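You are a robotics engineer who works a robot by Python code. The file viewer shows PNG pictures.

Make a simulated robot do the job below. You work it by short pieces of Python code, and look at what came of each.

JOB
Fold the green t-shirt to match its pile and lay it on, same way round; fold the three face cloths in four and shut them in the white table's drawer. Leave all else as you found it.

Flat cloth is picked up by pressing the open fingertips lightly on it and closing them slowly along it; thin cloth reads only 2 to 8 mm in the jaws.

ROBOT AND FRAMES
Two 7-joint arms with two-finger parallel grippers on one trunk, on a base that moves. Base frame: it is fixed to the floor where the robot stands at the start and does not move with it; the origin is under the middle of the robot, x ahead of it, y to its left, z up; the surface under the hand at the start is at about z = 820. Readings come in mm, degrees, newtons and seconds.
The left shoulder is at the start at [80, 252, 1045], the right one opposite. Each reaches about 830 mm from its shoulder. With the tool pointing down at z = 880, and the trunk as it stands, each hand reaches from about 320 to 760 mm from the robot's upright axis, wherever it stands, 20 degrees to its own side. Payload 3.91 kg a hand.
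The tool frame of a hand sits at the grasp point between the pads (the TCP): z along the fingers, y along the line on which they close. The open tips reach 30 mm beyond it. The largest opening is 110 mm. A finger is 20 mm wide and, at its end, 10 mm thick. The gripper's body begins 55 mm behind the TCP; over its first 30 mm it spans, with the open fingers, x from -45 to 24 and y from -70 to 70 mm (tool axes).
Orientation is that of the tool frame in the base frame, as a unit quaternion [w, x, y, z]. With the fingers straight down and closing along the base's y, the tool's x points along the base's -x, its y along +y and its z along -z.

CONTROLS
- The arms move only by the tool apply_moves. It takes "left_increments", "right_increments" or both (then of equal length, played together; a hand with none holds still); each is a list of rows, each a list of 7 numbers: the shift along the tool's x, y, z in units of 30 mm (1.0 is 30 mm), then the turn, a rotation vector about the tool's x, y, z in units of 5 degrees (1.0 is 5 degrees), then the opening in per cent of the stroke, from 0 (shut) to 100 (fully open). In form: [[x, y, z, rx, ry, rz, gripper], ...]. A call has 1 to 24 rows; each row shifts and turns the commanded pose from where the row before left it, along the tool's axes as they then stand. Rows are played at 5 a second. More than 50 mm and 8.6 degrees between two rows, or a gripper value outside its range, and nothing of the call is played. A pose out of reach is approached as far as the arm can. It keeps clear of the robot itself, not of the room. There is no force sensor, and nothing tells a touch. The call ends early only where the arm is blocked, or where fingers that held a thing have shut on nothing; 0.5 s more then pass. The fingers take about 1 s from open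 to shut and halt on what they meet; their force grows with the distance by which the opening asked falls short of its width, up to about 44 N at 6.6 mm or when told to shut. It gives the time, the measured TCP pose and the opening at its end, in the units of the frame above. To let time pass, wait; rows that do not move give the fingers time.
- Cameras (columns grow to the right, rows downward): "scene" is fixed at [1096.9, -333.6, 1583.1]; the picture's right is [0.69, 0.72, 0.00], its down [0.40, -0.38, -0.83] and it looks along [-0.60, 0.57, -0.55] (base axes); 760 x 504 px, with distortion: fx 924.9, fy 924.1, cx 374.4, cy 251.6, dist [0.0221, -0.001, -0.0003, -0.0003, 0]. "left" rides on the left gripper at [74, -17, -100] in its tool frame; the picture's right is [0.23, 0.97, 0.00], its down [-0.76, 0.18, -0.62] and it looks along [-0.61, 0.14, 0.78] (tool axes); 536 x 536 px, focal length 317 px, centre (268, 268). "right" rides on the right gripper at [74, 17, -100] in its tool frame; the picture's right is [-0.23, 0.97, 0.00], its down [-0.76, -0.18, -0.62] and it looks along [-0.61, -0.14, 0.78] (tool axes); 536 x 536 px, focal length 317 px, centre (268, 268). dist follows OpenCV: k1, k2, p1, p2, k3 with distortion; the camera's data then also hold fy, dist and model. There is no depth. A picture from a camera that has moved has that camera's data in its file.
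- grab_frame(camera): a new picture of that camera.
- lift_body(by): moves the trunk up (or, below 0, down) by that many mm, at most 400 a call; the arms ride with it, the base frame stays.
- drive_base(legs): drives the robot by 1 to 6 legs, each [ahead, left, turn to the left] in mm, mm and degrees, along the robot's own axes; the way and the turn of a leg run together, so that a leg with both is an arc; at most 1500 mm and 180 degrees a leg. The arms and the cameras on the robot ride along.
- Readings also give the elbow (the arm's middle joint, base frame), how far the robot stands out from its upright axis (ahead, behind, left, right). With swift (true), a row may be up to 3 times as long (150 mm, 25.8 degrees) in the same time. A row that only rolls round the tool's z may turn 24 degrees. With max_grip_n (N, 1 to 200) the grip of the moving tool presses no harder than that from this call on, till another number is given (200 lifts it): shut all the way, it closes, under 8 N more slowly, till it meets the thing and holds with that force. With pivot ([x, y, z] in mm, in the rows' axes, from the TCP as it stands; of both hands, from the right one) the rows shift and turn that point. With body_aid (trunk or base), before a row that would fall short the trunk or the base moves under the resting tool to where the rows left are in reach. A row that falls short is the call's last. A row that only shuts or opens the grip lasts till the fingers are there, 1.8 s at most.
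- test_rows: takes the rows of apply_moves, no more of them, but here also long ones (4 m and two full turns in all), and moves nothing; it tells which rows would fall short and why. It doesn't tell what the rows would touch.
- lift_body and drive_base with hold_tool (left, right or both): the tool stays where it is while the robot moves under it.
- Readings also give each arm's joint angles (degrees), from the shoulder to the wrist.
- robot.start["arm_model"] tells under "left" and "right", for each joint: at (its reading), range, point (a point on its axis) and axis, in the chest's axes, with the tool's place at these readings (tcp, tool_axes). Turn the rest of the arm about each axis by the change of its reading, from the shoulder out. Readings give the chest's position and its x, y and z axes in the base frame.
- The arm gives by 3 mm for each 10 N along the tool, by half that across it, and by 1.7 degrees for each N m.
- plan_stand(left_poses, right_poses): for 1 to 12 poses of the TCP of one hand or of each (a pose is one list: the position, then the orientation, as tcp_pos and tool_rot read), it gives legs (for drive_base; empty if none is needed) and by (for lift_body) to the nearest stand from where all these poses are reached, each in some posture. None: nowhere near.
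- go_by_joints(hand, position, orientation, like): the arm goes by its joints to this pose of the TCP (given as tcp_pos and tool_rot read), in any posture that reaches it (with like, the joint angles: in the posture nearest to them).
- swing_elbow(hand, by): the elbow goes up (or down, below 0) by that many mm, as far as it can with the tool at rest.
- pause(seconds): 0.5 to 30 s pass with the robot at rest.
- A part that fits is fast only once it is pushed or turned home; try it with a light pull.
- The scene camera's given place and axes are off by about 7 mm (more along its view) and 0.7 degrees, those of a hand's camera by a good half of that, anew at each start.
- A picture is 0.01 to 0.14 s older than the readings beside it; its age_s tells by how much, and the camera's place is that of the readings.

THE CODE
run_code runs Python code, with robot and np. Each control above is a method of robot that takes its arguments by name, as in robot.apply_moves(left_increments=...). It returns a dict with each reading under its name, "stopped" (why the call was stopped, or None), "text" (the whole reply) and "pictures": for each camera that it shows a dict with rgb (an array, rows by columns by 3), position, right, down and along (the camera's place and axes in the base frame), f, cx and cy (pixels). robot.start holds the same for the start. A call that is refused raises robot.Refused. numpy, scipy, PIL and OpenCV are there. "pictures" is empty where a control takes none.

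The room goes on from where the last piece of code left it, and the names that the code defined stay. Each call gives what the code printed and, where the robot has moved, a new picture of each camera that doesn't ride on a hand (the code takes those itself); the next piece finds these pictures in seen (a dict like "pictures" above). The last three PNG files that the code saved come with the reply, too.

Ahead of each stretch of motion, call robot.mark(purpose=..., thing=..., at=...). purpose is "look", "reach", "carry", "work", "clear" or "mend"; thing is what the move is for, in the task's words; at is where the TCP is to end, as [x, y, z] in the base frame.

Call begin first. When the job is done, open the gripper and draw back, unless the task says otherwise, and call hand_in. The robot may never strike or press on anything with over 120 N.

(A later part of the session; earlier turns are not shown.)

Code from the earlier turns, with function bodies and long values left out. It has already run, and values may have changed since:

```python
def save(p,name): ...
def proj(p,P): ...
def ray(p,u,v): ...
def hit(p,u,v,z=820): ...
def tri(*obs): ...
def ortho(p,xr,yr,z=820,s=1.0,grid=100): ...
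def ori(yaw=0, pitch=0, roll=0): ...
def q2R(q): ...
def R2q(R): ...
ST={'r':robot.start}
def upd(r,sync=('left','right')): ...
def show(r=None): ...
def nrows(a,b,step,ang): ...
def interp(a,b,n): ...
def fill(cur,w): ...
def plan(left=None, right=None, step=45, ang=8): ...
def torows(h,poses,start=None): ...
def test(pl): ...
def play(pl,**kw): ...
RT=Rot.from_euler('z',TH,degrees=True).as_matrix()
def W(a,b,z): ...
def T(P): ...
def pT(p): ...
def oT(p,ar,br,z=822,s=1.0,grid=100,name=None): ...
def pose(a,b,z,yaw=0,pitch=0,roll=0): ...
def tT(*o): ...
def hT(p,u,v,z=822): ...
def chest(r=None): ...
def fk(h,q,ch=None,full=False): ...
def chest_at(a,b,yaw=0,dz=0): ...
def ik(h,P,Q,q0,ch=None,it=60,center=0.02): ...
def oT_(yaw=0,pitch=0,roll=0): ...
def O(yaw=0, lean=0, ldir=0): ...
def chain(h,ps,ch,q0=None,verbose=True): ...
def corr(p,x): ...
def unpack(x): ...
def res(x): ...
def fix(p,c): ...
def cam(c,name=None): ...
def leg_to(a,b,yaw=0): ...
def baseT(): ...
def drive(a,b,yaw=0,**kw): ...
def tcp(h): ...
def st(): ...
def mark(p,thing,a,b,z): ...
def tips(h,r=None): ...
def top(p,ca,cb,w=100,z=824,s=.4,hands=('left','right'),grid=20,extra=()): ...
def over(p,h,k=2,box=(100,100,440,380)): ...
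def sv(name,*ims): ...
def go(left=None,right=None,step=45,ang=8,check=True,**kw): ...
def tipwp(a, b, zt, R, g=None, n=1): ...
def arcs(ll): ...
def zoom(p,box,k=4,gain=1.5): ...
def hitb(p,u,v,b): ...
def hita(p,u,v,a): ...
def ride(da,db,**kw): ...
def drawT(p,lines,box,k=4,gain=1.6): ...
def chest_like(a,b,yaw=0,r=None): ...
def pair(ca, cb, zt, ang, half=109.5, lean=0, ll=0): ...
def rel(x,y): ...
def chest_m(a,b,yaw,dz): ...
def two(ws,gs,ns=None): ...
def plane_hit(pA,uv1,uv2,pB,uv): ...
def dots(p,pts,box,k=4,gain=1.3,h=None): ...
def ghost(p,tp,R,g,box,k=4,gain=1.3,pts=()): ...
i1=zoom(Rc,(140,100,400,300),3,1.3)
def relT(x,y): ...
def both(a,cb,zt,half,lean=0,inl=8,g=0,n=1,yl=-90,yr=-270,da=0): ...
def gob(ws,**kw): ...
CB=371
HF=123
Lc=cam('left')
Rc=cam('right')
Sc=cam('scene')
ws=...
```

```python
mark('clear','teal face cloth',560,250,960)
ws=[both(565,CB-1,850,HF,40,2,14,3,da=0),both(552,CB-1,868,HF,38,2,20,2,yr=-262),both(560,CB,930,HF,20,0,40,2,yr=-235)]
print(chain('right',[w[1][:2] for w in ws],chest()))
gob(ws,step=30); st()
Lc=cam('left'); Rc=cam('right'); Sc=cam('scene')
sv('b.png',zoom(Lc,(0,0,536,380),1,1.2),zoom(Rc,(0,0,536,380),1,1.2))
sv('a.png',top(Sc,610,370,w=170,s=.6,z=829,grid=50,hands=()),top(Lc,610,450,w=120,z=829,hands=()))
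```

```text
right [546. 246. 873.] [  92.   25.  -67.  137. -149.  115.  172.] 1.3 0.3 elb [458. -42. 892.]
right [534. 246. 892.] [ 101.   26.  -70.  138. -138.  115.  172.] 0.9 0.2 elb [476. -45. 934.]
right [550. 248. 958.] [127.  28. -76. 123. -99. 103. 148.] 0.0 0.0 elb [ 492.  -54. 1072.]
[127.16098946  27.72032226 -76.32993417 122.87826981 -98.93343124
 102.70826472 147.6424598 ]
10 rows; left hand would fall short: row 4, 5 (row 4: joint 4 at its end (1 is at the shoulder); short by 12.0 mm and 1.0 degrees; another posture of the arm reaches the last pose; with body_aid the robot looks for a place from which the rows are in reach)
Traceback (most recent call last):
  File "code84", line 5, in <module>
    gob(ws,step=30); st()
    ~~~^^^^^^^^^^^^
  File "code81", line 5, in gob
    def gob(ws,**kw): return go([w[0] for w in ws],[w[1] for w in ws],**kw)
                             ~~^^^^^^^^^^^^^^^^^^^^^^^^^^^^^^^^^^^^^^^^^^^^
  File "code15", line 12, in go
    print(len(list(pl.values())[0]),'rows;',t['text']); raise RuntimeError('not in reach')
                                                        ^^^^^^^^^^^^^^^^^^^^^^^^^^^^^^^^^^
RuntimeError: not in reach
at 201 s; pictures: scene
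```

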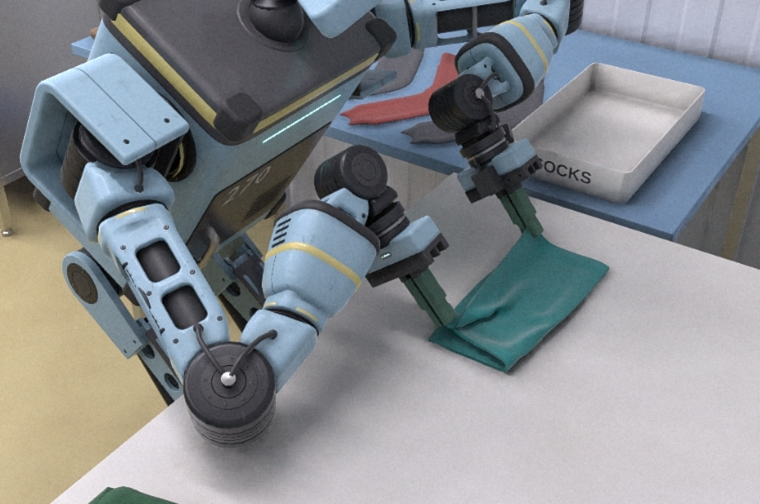

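```python
ws=[both(564,CB-1,850,HF,37,2,14,3,da=0,yr=-267),both(550,CB-1,868,HF,30,2,20,2,yr=-258),both(560,CB,930,HF,15,0,40,2,yr=-235)]
gob(ws,step=30); st()
Lc=cam('left'); Rc=cam('right'); Sc=cam('scene')
sv('b.png',zoom(Lc,(0,0,536,380),1,1.2),zoom(Rc,(0,0,536,380),1,1.2))
sv('a.png',top(Sc,610,370,w=170,s=.6,z=829,grid=50,hands=()),top(Lc,610,450,w=120,z=829,hands=()))
```

```text
left err [0.6 0.5 0.7] ang 0.2 grip 43.5
right err [ 0.2 -0.1  0. ] ang 0.2 grip 43.5
left [553.  494.4 959.7] grip 43.5 J [146.0, 45.0, -96.0, 126.0, 94.0, -86.0, -10.0] elb [ 421.  792. 1140.]
right [552.4 247.9 959. ] grip 43.5 J [122.0, 26.0, -71.0, 119.0, -97.0, 107.0, 145.0] elb [ 496.  -46. 1050.]
base (array([104.7, 322.8]), 0.0) t 203.8 trunk [-306.0, 208.0]
at 204 s; pictures: scene, b.png, a.png
```

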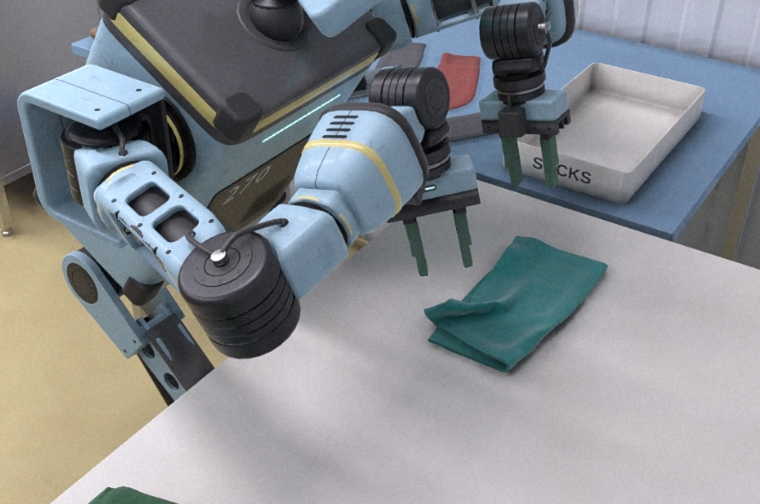

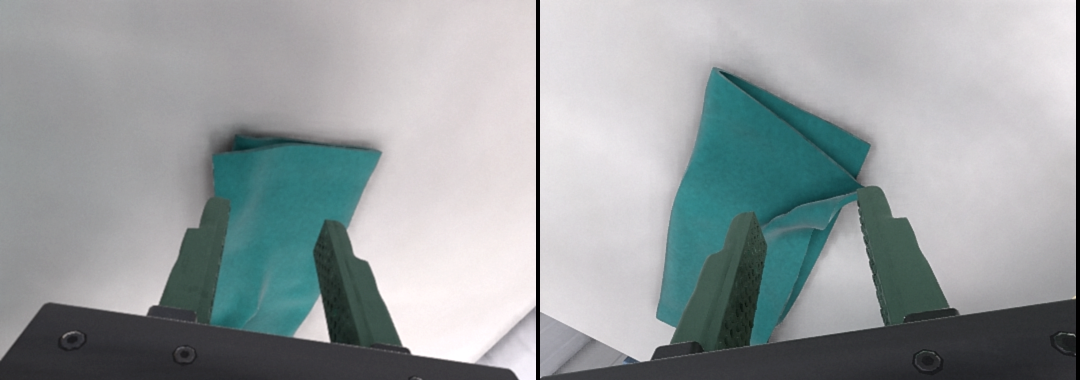

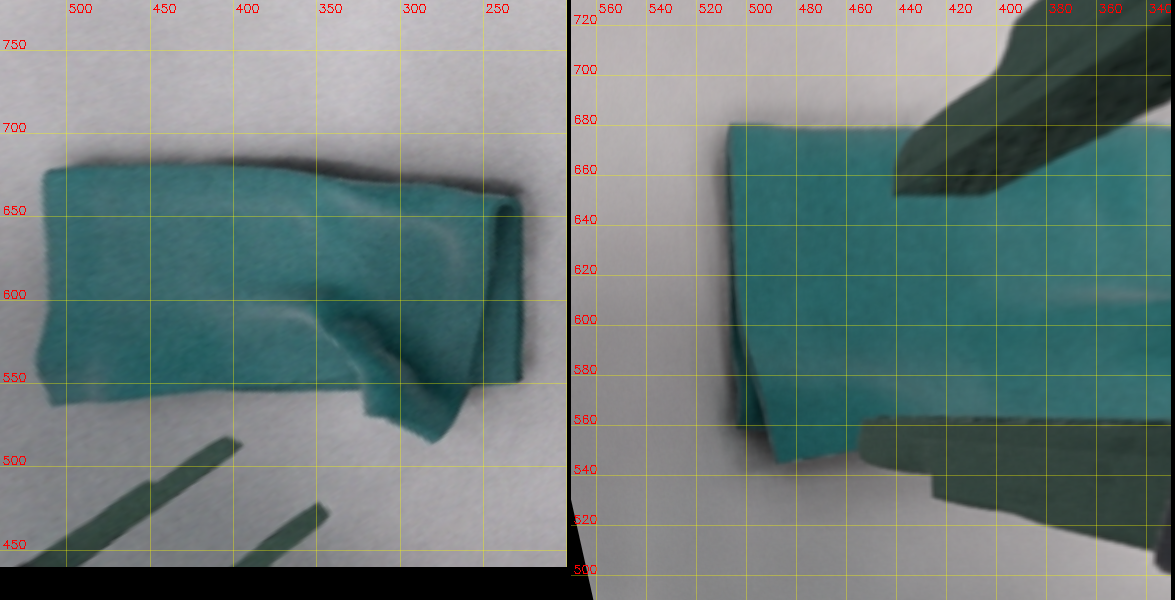

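```python
sv('a.png',zoom(Rc,(110,50,350,340),3,1.5),zoom(Sc,(410,220,620,390),4,1.5))
print('top corner',tT((Sc,424.5,311),(Rc,325,189)),tT((Sc,432,322),(Rc,325,189)),'bottom',tT((Sc,429,340),(Rc,330,145)))
print(tT((Sc,451,298),(Rc,289,228)))
sv('b.png',top(Rc,590,280,w=100,s=.3,z=829,hands=()))
```

```text
top corner (array([536.1, 246. , 857.5]), array([0.8, 0.8])) (array([537.4, 256.8, 832.5]), array([3., 3.])) bottom (array([548.9, 230. , 826.2]), array([3.2, 3.2]))
(array([547.9, 285.9, 856.7]), array([3., 3.]))
at 204 s; pictures: a.png, b.png
```

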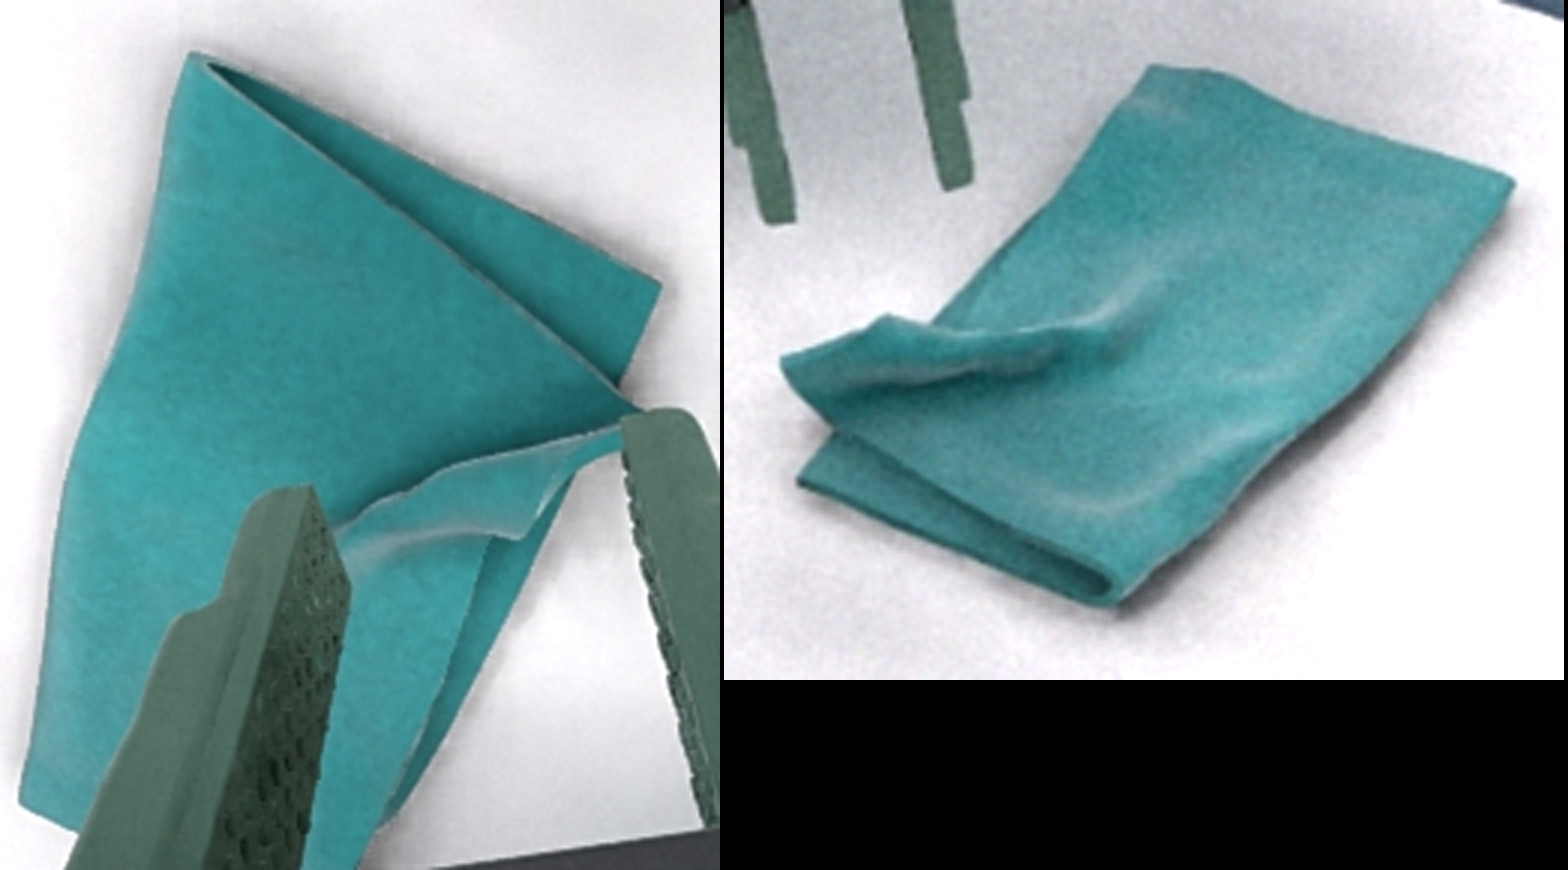

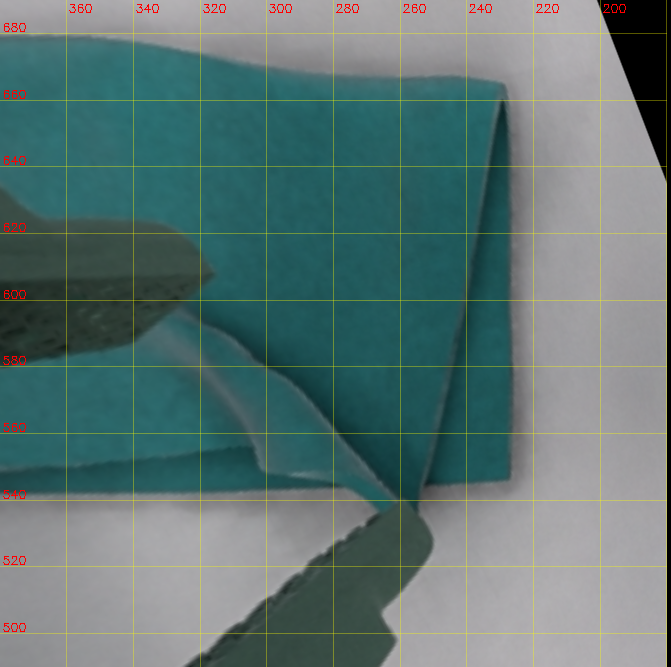

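```python
mark('work','teal face cloth',612,494,854)
RL=O(0,7,-90); RR=O(-185,15,90)
go(left=[tipwp(612,494,845,RL,28)],right=[tipwp(572,338,875,RR,0)]); st()
Lc=cam('left'); sv('a.png',top(Lc,612,494,w=80,z=827))
```

```text
left err [0.9 0.6 0.2] ang 0.2 grip 32.7
right err [ 0.5 -0.4  0.2] ang 0.3 grip 0.0
left [613.  498.1 875. ] grip 32.7 J [135.0, 42.0, -102.0, 106.0, 100.0, -78.0, 62.0] elb [ 446.  779. 1092.]
right [572.4 329.8 904.2] grip 0.0 J [118.0, 20.0, -76.0, 104.0, -90.0, 88.0, 88.0] elb [ 505.  -14. 1020.]
base (array([104.8, 322.8]), 0.0) t 206.7 trunk [-306.0, 208.0]
at 207 s; pictures: scene, a.png
```

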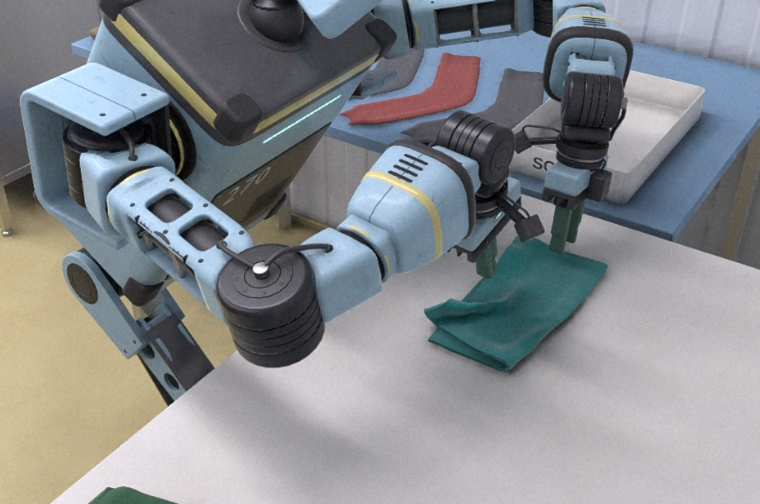

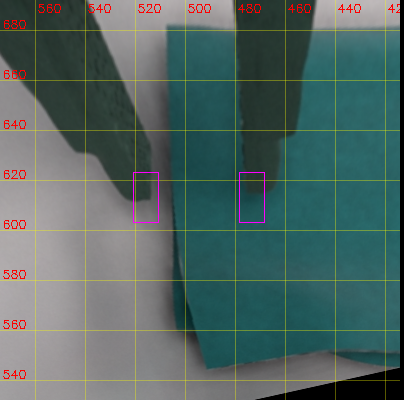

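```python
go(left=[tipwp(613,493,822.5,RL,28,3)],right=[tipwp(572,338,833,RR,0,3)])
go(right=[tipwp(566,290,831,RR,0,3),tipwp(558,225,831,RR,0,4),tipwp(556,190,880,RR,0,2)])
Lc=cam('left'); Rc=cam('right'); Sc=cam('scene')
sv('a.png',zoom(Lc,(140,100,400,300),2,1.5),zoom(Sc,(400,220,620,390),4,1.5),zoom(Rc,(140,50,400,300),2,1.5))
```

```text
left err [0.5 0.2 1.6] ang 0.4 grip 29.7
right err [1. 0. 0.] ang 0.3 grip 0.0
right err [ 0.5 -0.2  0.1] ang 0.2 grip 0.0
at 210 s; pictures: scene, a.png
```

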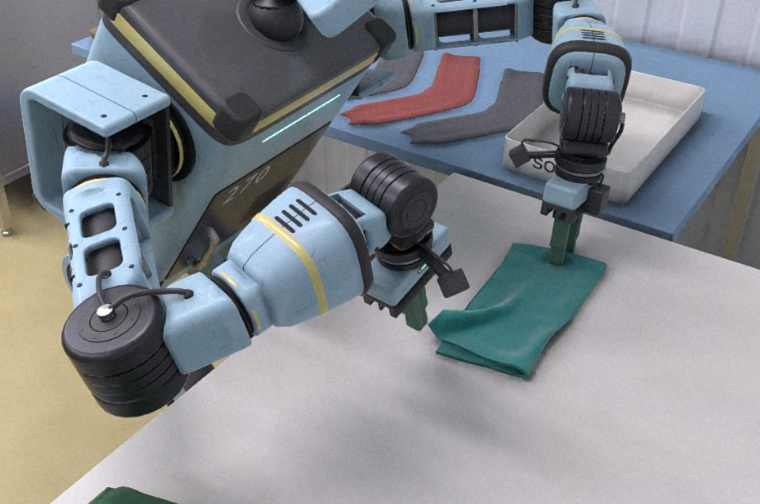

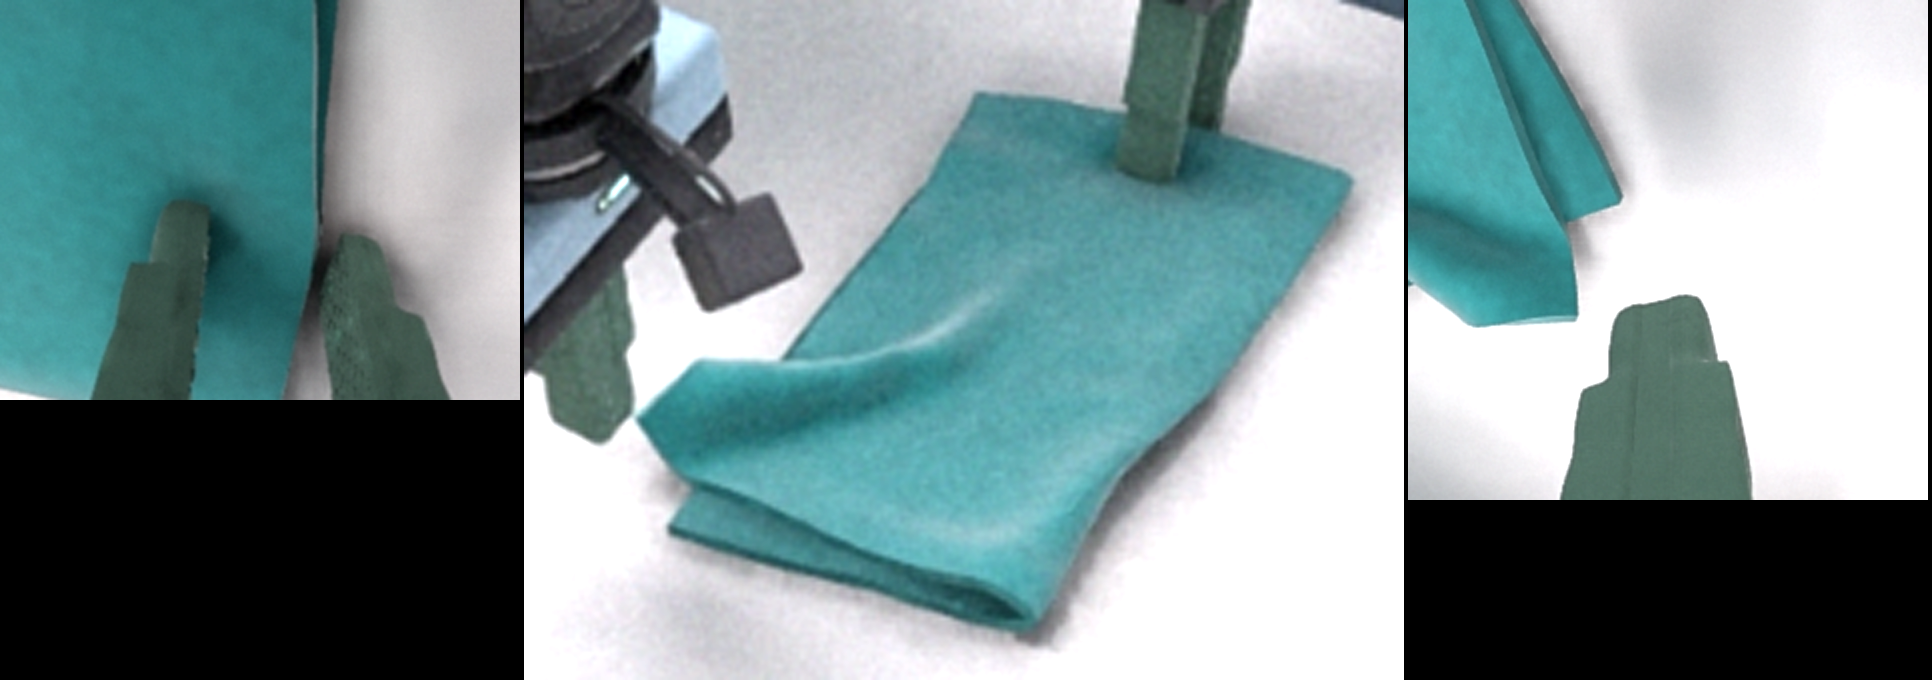

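```python
print('top',tT((Sc,428.3,324),(Rc,224.3,209)),'bottom',tT((Sc,436,352),(Rc,246,150)),'ridge',tT((Sc,443.5,310),(Rc,173,212.5)),'side',tT((Sc,437,338),(Rc,222,168)))
sv('a.png',top(Sc,610,370,w=170,s=.5,z=827,grid=50,hands=()))
```

```text
top (array([558.1, 215.1, 867. ]), array([0.7, 0.7])) bottom (array([574.6, 207.2, 835.3]), array([1.1, 1.1])) ridge (array([566.7, 236.4, 878.6]), array([0.7, 0.7])) side (array([571.3, 217.1, 848.9]), array([0.4, 0.4]))
at 210 s; pictures: a.png
```

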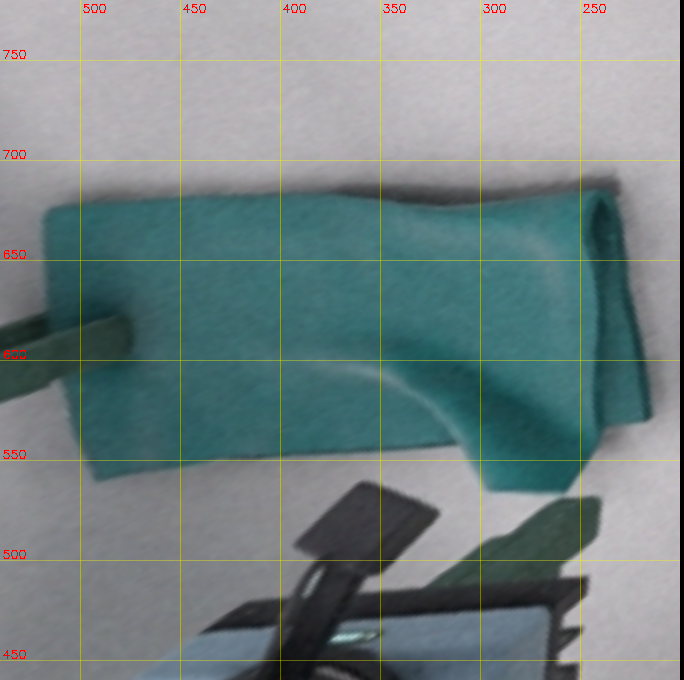

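```python
def Ozy(z,y):
    z=RT@np.array(z,float); z/=np.linalg.norm(z); y=RT@np.array(y,float); y-=z*(y@z); y/=np.linalg.norm(y)
    return np.c_[np.cross(y,z),y,z]
def ldir(lean,hd): return np.array([np.sin(np.radians(lean))*np.cos(np.radians(hd)),np.sin(np.radians(lean))*np.sin(np.radians(hd)),-np.cos(np.radians(lean))])
zg=ldir(45,50); Rg=Ozy(zg,(0.70,-0.56,0.45)); Rf=Ozy(ldir(45,52),(0,0,1))
tp=np.array([571,229,857.])
seq=[tipwp(*(tp-zg*55),Rg,26),tipwp(*tp,Rg,26),tipwp(650,232,945,Ozy(ldir(15,60),(0.9,-0.2,0.2)),0),tipwp(610,230,900,Ozy(ldir(35,55),(0.5,-.1,0.8)),0),tipwp(584,228,843,Rf,0)]
chain('right',[w[:2] for w in seq],chest())
mark('mend','teal face cloth',*T(seq[1][0]))
go(right=[seq[0]]); st()
Rc=cam('right'); sv('a.png',ghost(Rc,tp,Rg,28,(120,40,400,300),3,1.4,pts=[(558,215,867)]))
```

```text
right [532. 183. 917.] [ 110.   64.  -73.  143. -113.   58.   13.] 0.0 0.0 elb [ 354. -212. 1012.]
right [557. 213. 878.] [ 104.   56.  -76.  137. -123.   58.   15.] 0.0 0.0 elb [ 386. -185.  983.]
right [646. 225. 974.] [130.  33. -79.  98. -84.  88. -13.] 0.0 0.0 elb [ 478.  -80. 1083.]
right [600. 216. 925.] [ 118.   49.  -77.  123. -100.   66.  -33.] 0.0 0.0 elb [ 426. -156. 1029.]
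right [571. 211. 864.] [ 106.   56.  -81.  133. -122.   52.  -59.] 0.0 0.0 elb [ 387. -186.  989.]
right err [ 0.6 -0.3 -0. ] ang 0.3 grip 28.8
left [613.8 497.1 853.9] grip 29.7 J [132.0, 42.0, -102.0, 106.0, 98.0, -76.0, 62.0] elb [ 447.  778. 1081.]
right [532.9 182.6 917.1] grip 28.8 J [109.0, 64.0, -72.0, 143.0, -114.0, 58.0, 13.0] elb [ 354. -212. 1010.]
base (array([104.8, 322.8]), 0.0) t 212.9 trunk [-306.0, 208.0]
at 213 s; pictures: scene, a.png
```

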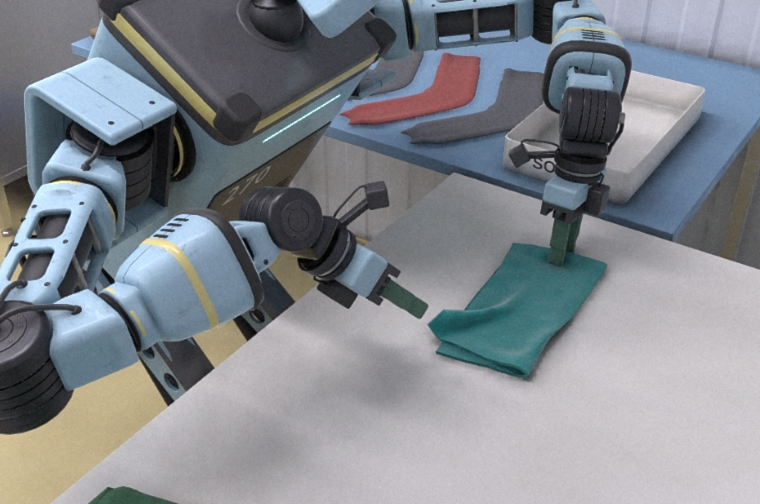

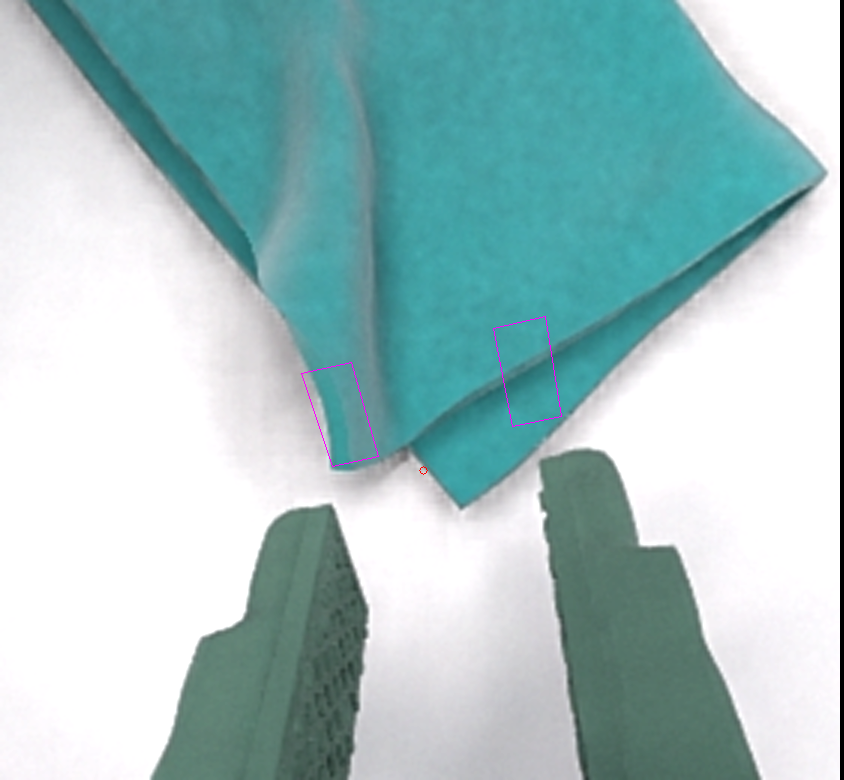

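```python
Sc=cam('scene')
c,_=tT((Sc,428.3,324),(Rc,120+333/3,40+467/3)); print(c,_)
print('bottom',tT((Sc,436,352),(Rc,120+463/3,40+508/3)),'ridge',tT((Sc,443.5,310),(Rc,120+290/3,40+325/3)),'side',tT((Sc,437,338),(Rc,120+425/3,40+432/3)))
```

```text
[548.5 230.3 851.5] [1.7 1.7]
bottom (array([571.4, 212.8, 828.9]), array([1.4, 1.4])) ridge (array([555.8, 255.6, 860.3]), array([1.6, 1.6])) side (array([568. , 225.8, 842.6]), array([1.9, 1.9]))
at 213 s; pictures: none, as the robot has not moved
```

```python
zg=ldir(52,45); Rg=Ozy(zg,(0.5,-0.45,0.75)); tp=np.array([560,241,847.])
def lowest(w,g=30):
    p,R=w[0],w[1]; pts=[p+R@[x,y,30] for x in(-10,10) for y in(-g/2-10,g/2+10)]; body=[p+R@[x,y,-55] for x in(-24,24) for y in(-70,70)]+[p+R@[-45,y,-55] for y in(-25,25)]
    return round(min(q[2] for q in pts),1),round(min(q[2] for q in body),1)
print(lowest(tipwp(*tp,Rg),26),lowest(tipwp(584,228,843,Rf),3))
go(right=[tipwp(*(tp-zg*35),Rg,24),tipwp(*tp,Rg,24,3)])
Rc=cam('right'); i1=zoom(Rc,(140,80,400,320),3,1.4)
go(right=[(None,None,0,5)])
Rc=cam('right'); sv('a.png',i1,zoom(Rc,(140,80,400,320),3,1.4))
```

```text
(np.float64(829.0), np.float64(848.2)) (np.float64(834.9), np.float64(853.6))
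6 rows; right hand would fall short: row 1, 2, 3 (row 1: joint 4 at its end (1 is at the shoulder); short by 4.0 mm and 2.0 degrees; another posture of the arm reaches the last pose; with body_aid the robot looks for a place from which the rows are in reach)
Traceback (most recent call last):
  File "code92", line 7, in <module>
    go(right=[tipwp(*(tp-zg*35),Rg,24),tipwp(*tp,Rg,24,3)])
    ~~^^^^^^^^^^^^^^^^^^^^^^^^^^^^^^^^^^^^^^^^^^^^^^^^^^^^^
  File "code15", line 12, in go
    print(len(list(pl.values())[0]),'rows;',t['text']); raise RuntimeError('not in reach')
                                                        ^^^^^^^^^^^^^^^^^^^^^^^^^^^^^^^^^^
RuntimeError: not in reach
at 213 s; pictures: scene
```

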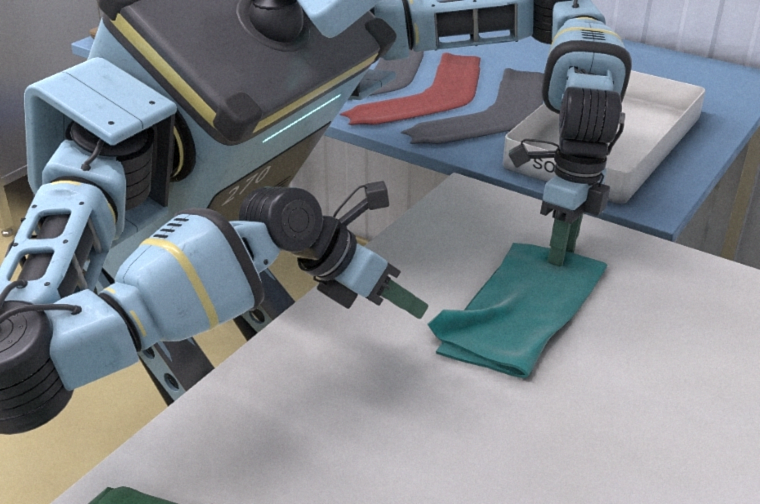

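```python
zg=ldir(50,58); Rg=Ozy(zg,(0.55,-0.35,0.75)); tp=np.array([559,242,847.])
go(right=[tipwp(*(tp-zg*30),Rg,24),tipwp(*tp,Rg,24,3)])
Rc=cam('right'); i1=zoom(Rc,(140,80,400,320),3,1.4)
go(right=[(None,None,0,5)])
Rc=cam('right'); sv('a.png',i1,zoom(Rc,(140,80,400,320),3,1.4))
```

```text
right err [ 0.6  0.7 -0.5] ang 0.1 grip 25.8
right err [-0.   0.1  0. ] ang 0.2 grip 3.9
at 221 s; pictures: scene, a.png
```

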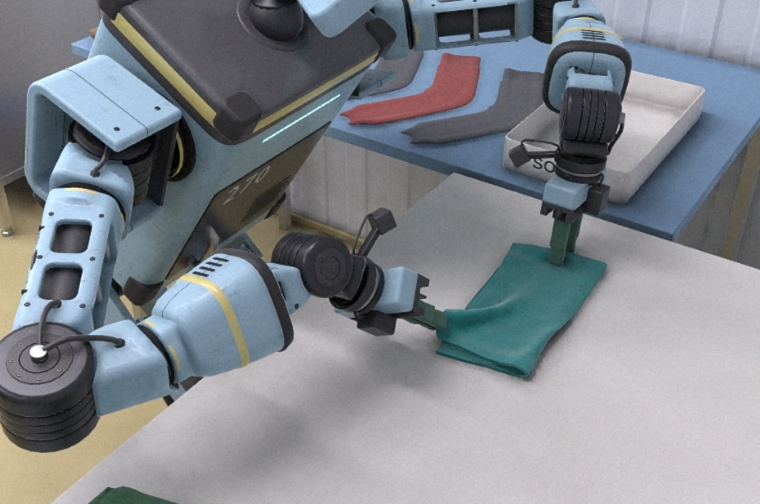

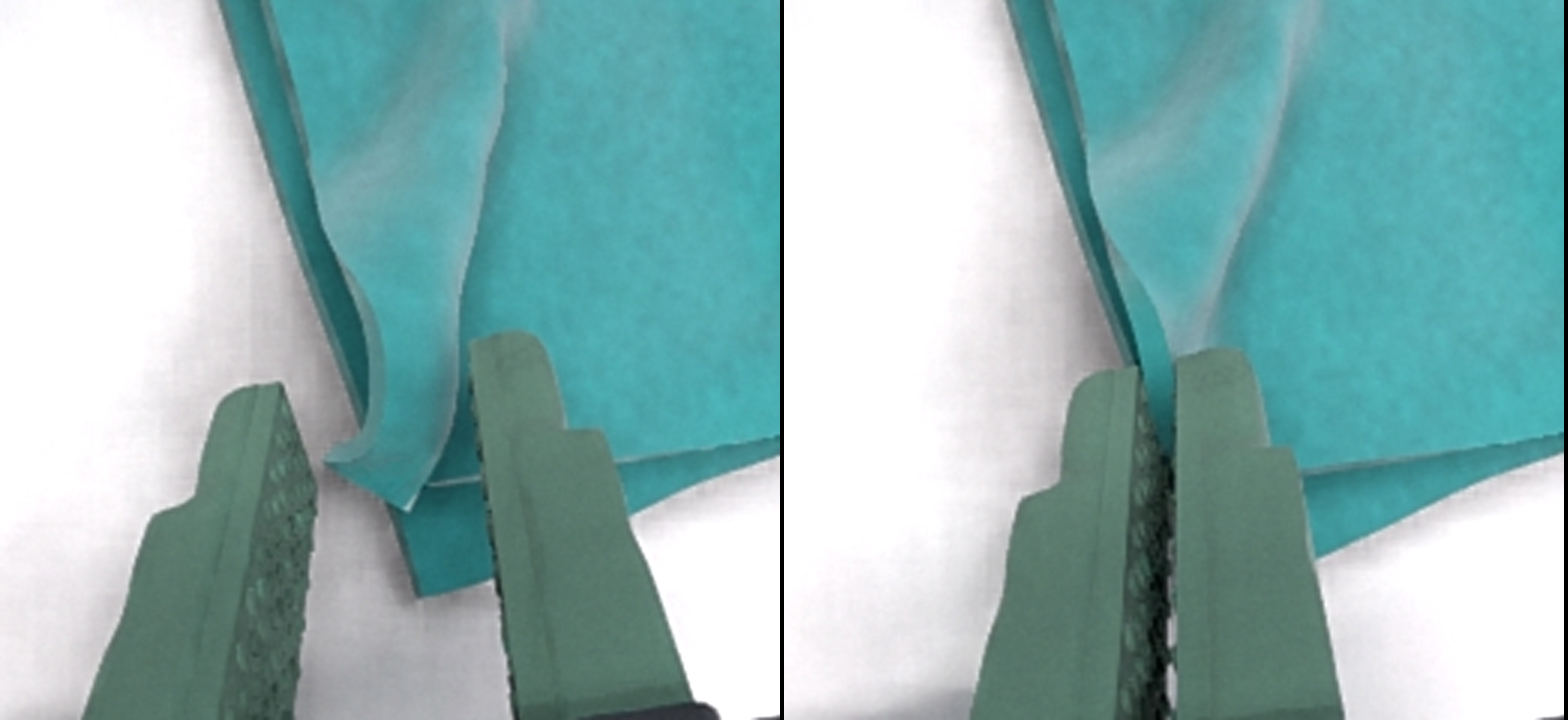

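```python
Rf=Ozy(ldir(47,52),(0,0,1))
go(right=[tipwp(595,230,900,Ozy(ldir(38,55),(0.55,-.1,0.8)),0),tipwp(650,234,935,Ozy(ldir(20,50),(0.7,0.3,0.4)),0),tipwp(615,226,895,Ozy(ldir(35,50),(0.2,0.1,0.9)),0),tipwp(586,222,843,Rf,0)],step=22); st()
Rc=cam('right'); Sc=cam('scene'); sv('a.png',zoom(Rc,(100,0,536,340),2,1.4),zoom(Sc,(400,220,620,390),4,1.5))
```

```text
right err [ 0.3  0.2 -0.2] ang 0.3 grip 2.1
left [613.7 497.  853.9] grip 29.7 J [132.0, 42.0, -102.0, 106.0, 98.0, -76.0, 62.0] elb [ 448.  778. 1082.]
right [572.8 204.9 863.3] grip 2.1 J [108.0, 58.0, -84.0, 134.0, -123.0, 48.0, -58.0] elb [ 379. -193.  997.]
base (array([104.8, 322.8]), 0.0) t 224.6 trunk [-306.0, 208.0]
at 225 s; pictures: scene, a.png
```

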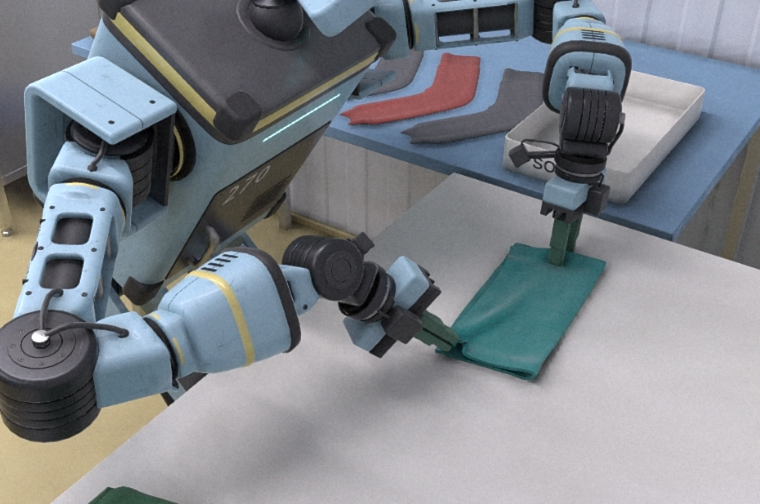

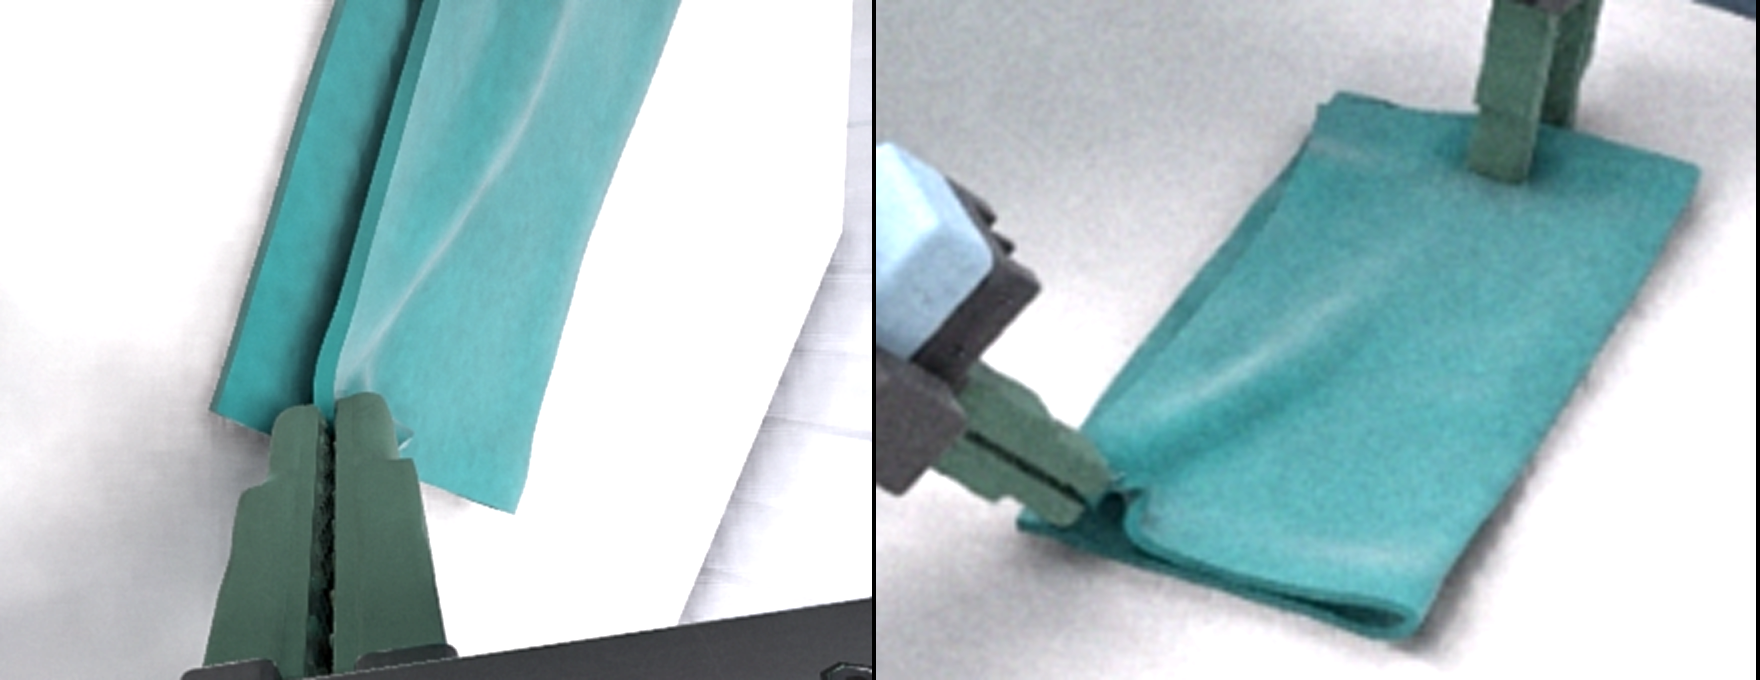

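```python
go(right=[tipwp(630,226,905,Ozy(ldir(35,50),(0.3,0.2,0.85)),0),tipwp(700,238,950,Ozy(ldir(10,70),(0.85,0.3,0.2)),0),tipwp(735,245,945,Ozy(ldir(8,110),(0.9,0.3,0.0)),0),
   tipwp(680,236,925,Ozy(ldir(20,60),(0.7,0.3,0.4)),0),tipwp(625,228,885,Ozy(ldir(35,50),(0.2,0.1,0.9)),0),tipwp(586,224,843,Rf,0)],step=25); st()
Rc=cam('right'); Sc=cam('scene'); sv('a.png',zoom(Rc,(100,0,536,340),2,1.4),zoom(Sc,(400,220,620,390),4,1.5))
```

```text
right err [ 0.2 -0.5 -0.4] ang 0.1 grip 2.1
left [614.  496.7 854.3] grip 29.7 J [132.0, 42.0, -102.0, 106.0, 98.0, -76.0, 62.0] elb [ 447.  778. 1081.]
right [572.6 206.2 863.1] grip 2.1 J [108.0, 58.0, -84.0, 134.0, -123.0, 48.0, -58.0] elb [ 380. -193.  996.]
base (array([104.8, 322.8]), 0.0) t 229.3 trunk [-306.0, 208.0]
at 229 s; pictures: scene, a.png
```

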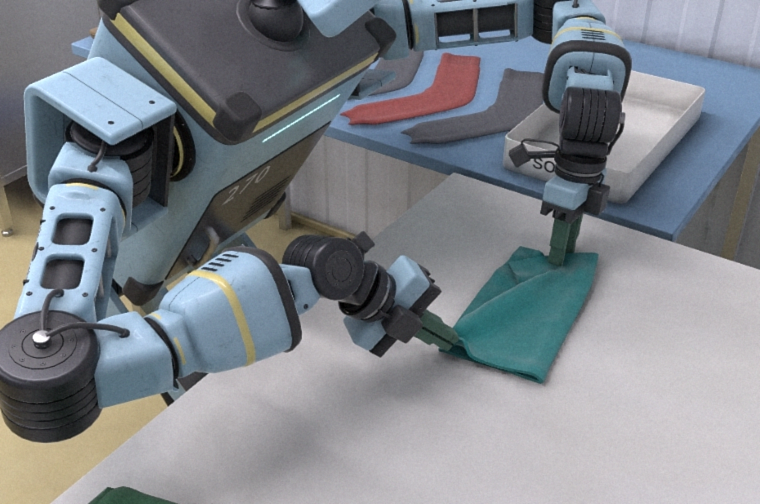

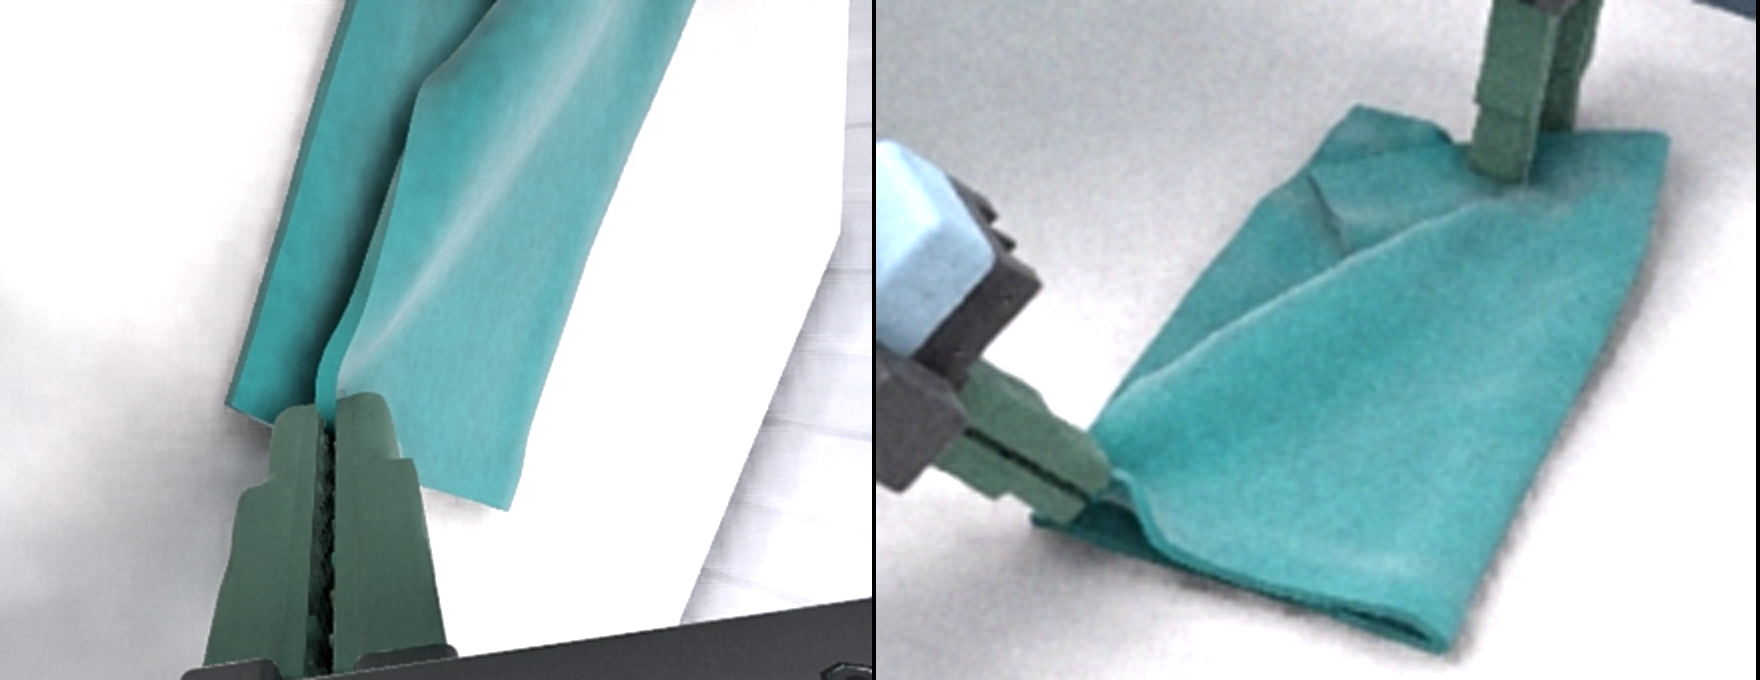

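```python
Lc=cam('left'); sv('a.png',zoom(Lc,(0,0,536,380),2,1.4)); sv('b.png',top(Sc,620,370,w=170,s=.5,z=828,grid=50,hands=('left',)),top(Lc,610,460,w=100,z=828))
```

```text
at 229 s; pictures: a.png, b.png
```

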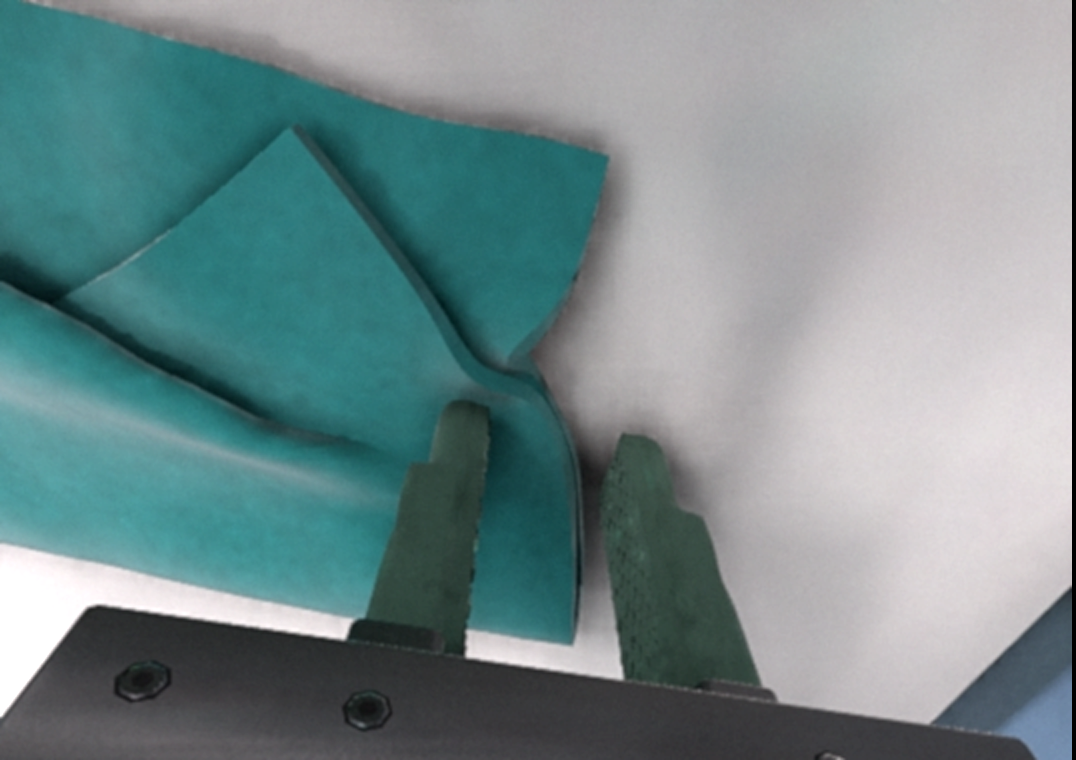

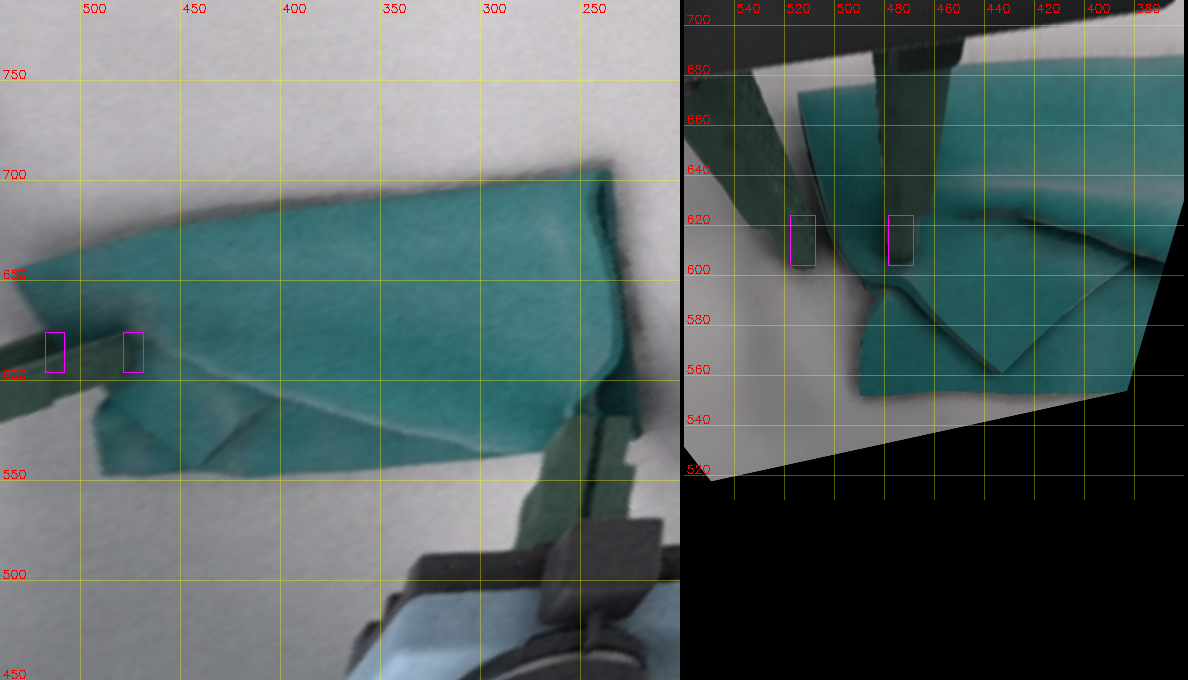

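```python
mark('mend','teal face cloth',584,433,855)
go(left=[tipwp(613,490,850,O(0,4,-90),24,2),tipwp(586,436,845,O(0),22,2)])
Lc=cam('left'); sv('a.png',top(Lc,590,440,w=80,z=828))
```

```text
left err [ 0.3  0.9 -0.3] ang 0.3 grip 25.5
at 230 s; pictures: scene, a.png
```

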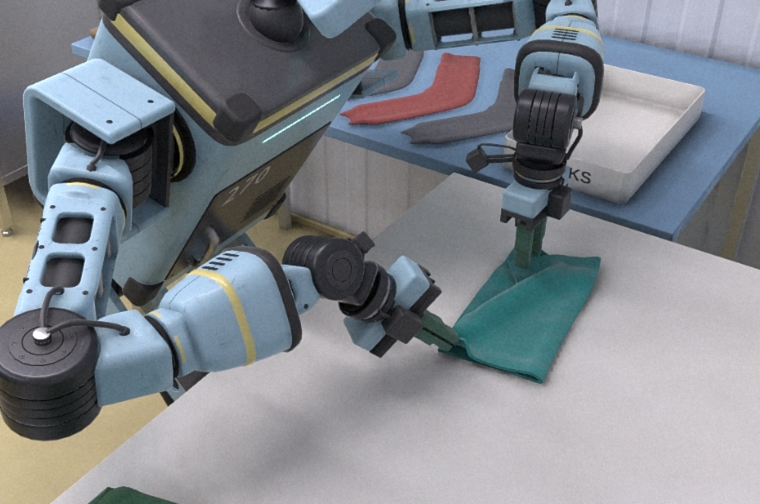

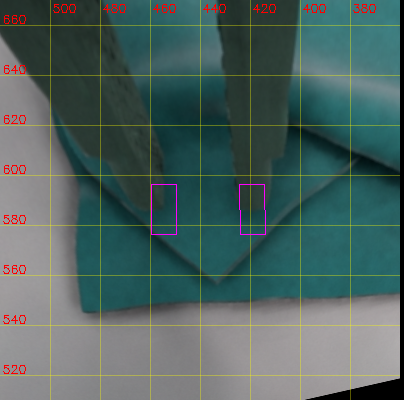

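```python
go(left=[tipwp(584,433,825,O(0),24,3)])
go(left=[(None,None,0,6),(None,None,0,1),tipwp(580,440,855,O(-8),0,2)])
print(ST['r']['left_grip_width'])
Lc=cam('left'); Sc=cam('scene'); sv('a.png',zoom(Lc,(100,0,436,340),2,1.4),zoom(Sc,(400,220,620,390),4,1.5))
```

```text
left err [0.7 1.5 2.3] ang 0.3 grip 25.5
left err [-0.   1.2  0.2] ang 0.4 grip 0.0
0.0
at 235 s; pictures: scene, a.png
```

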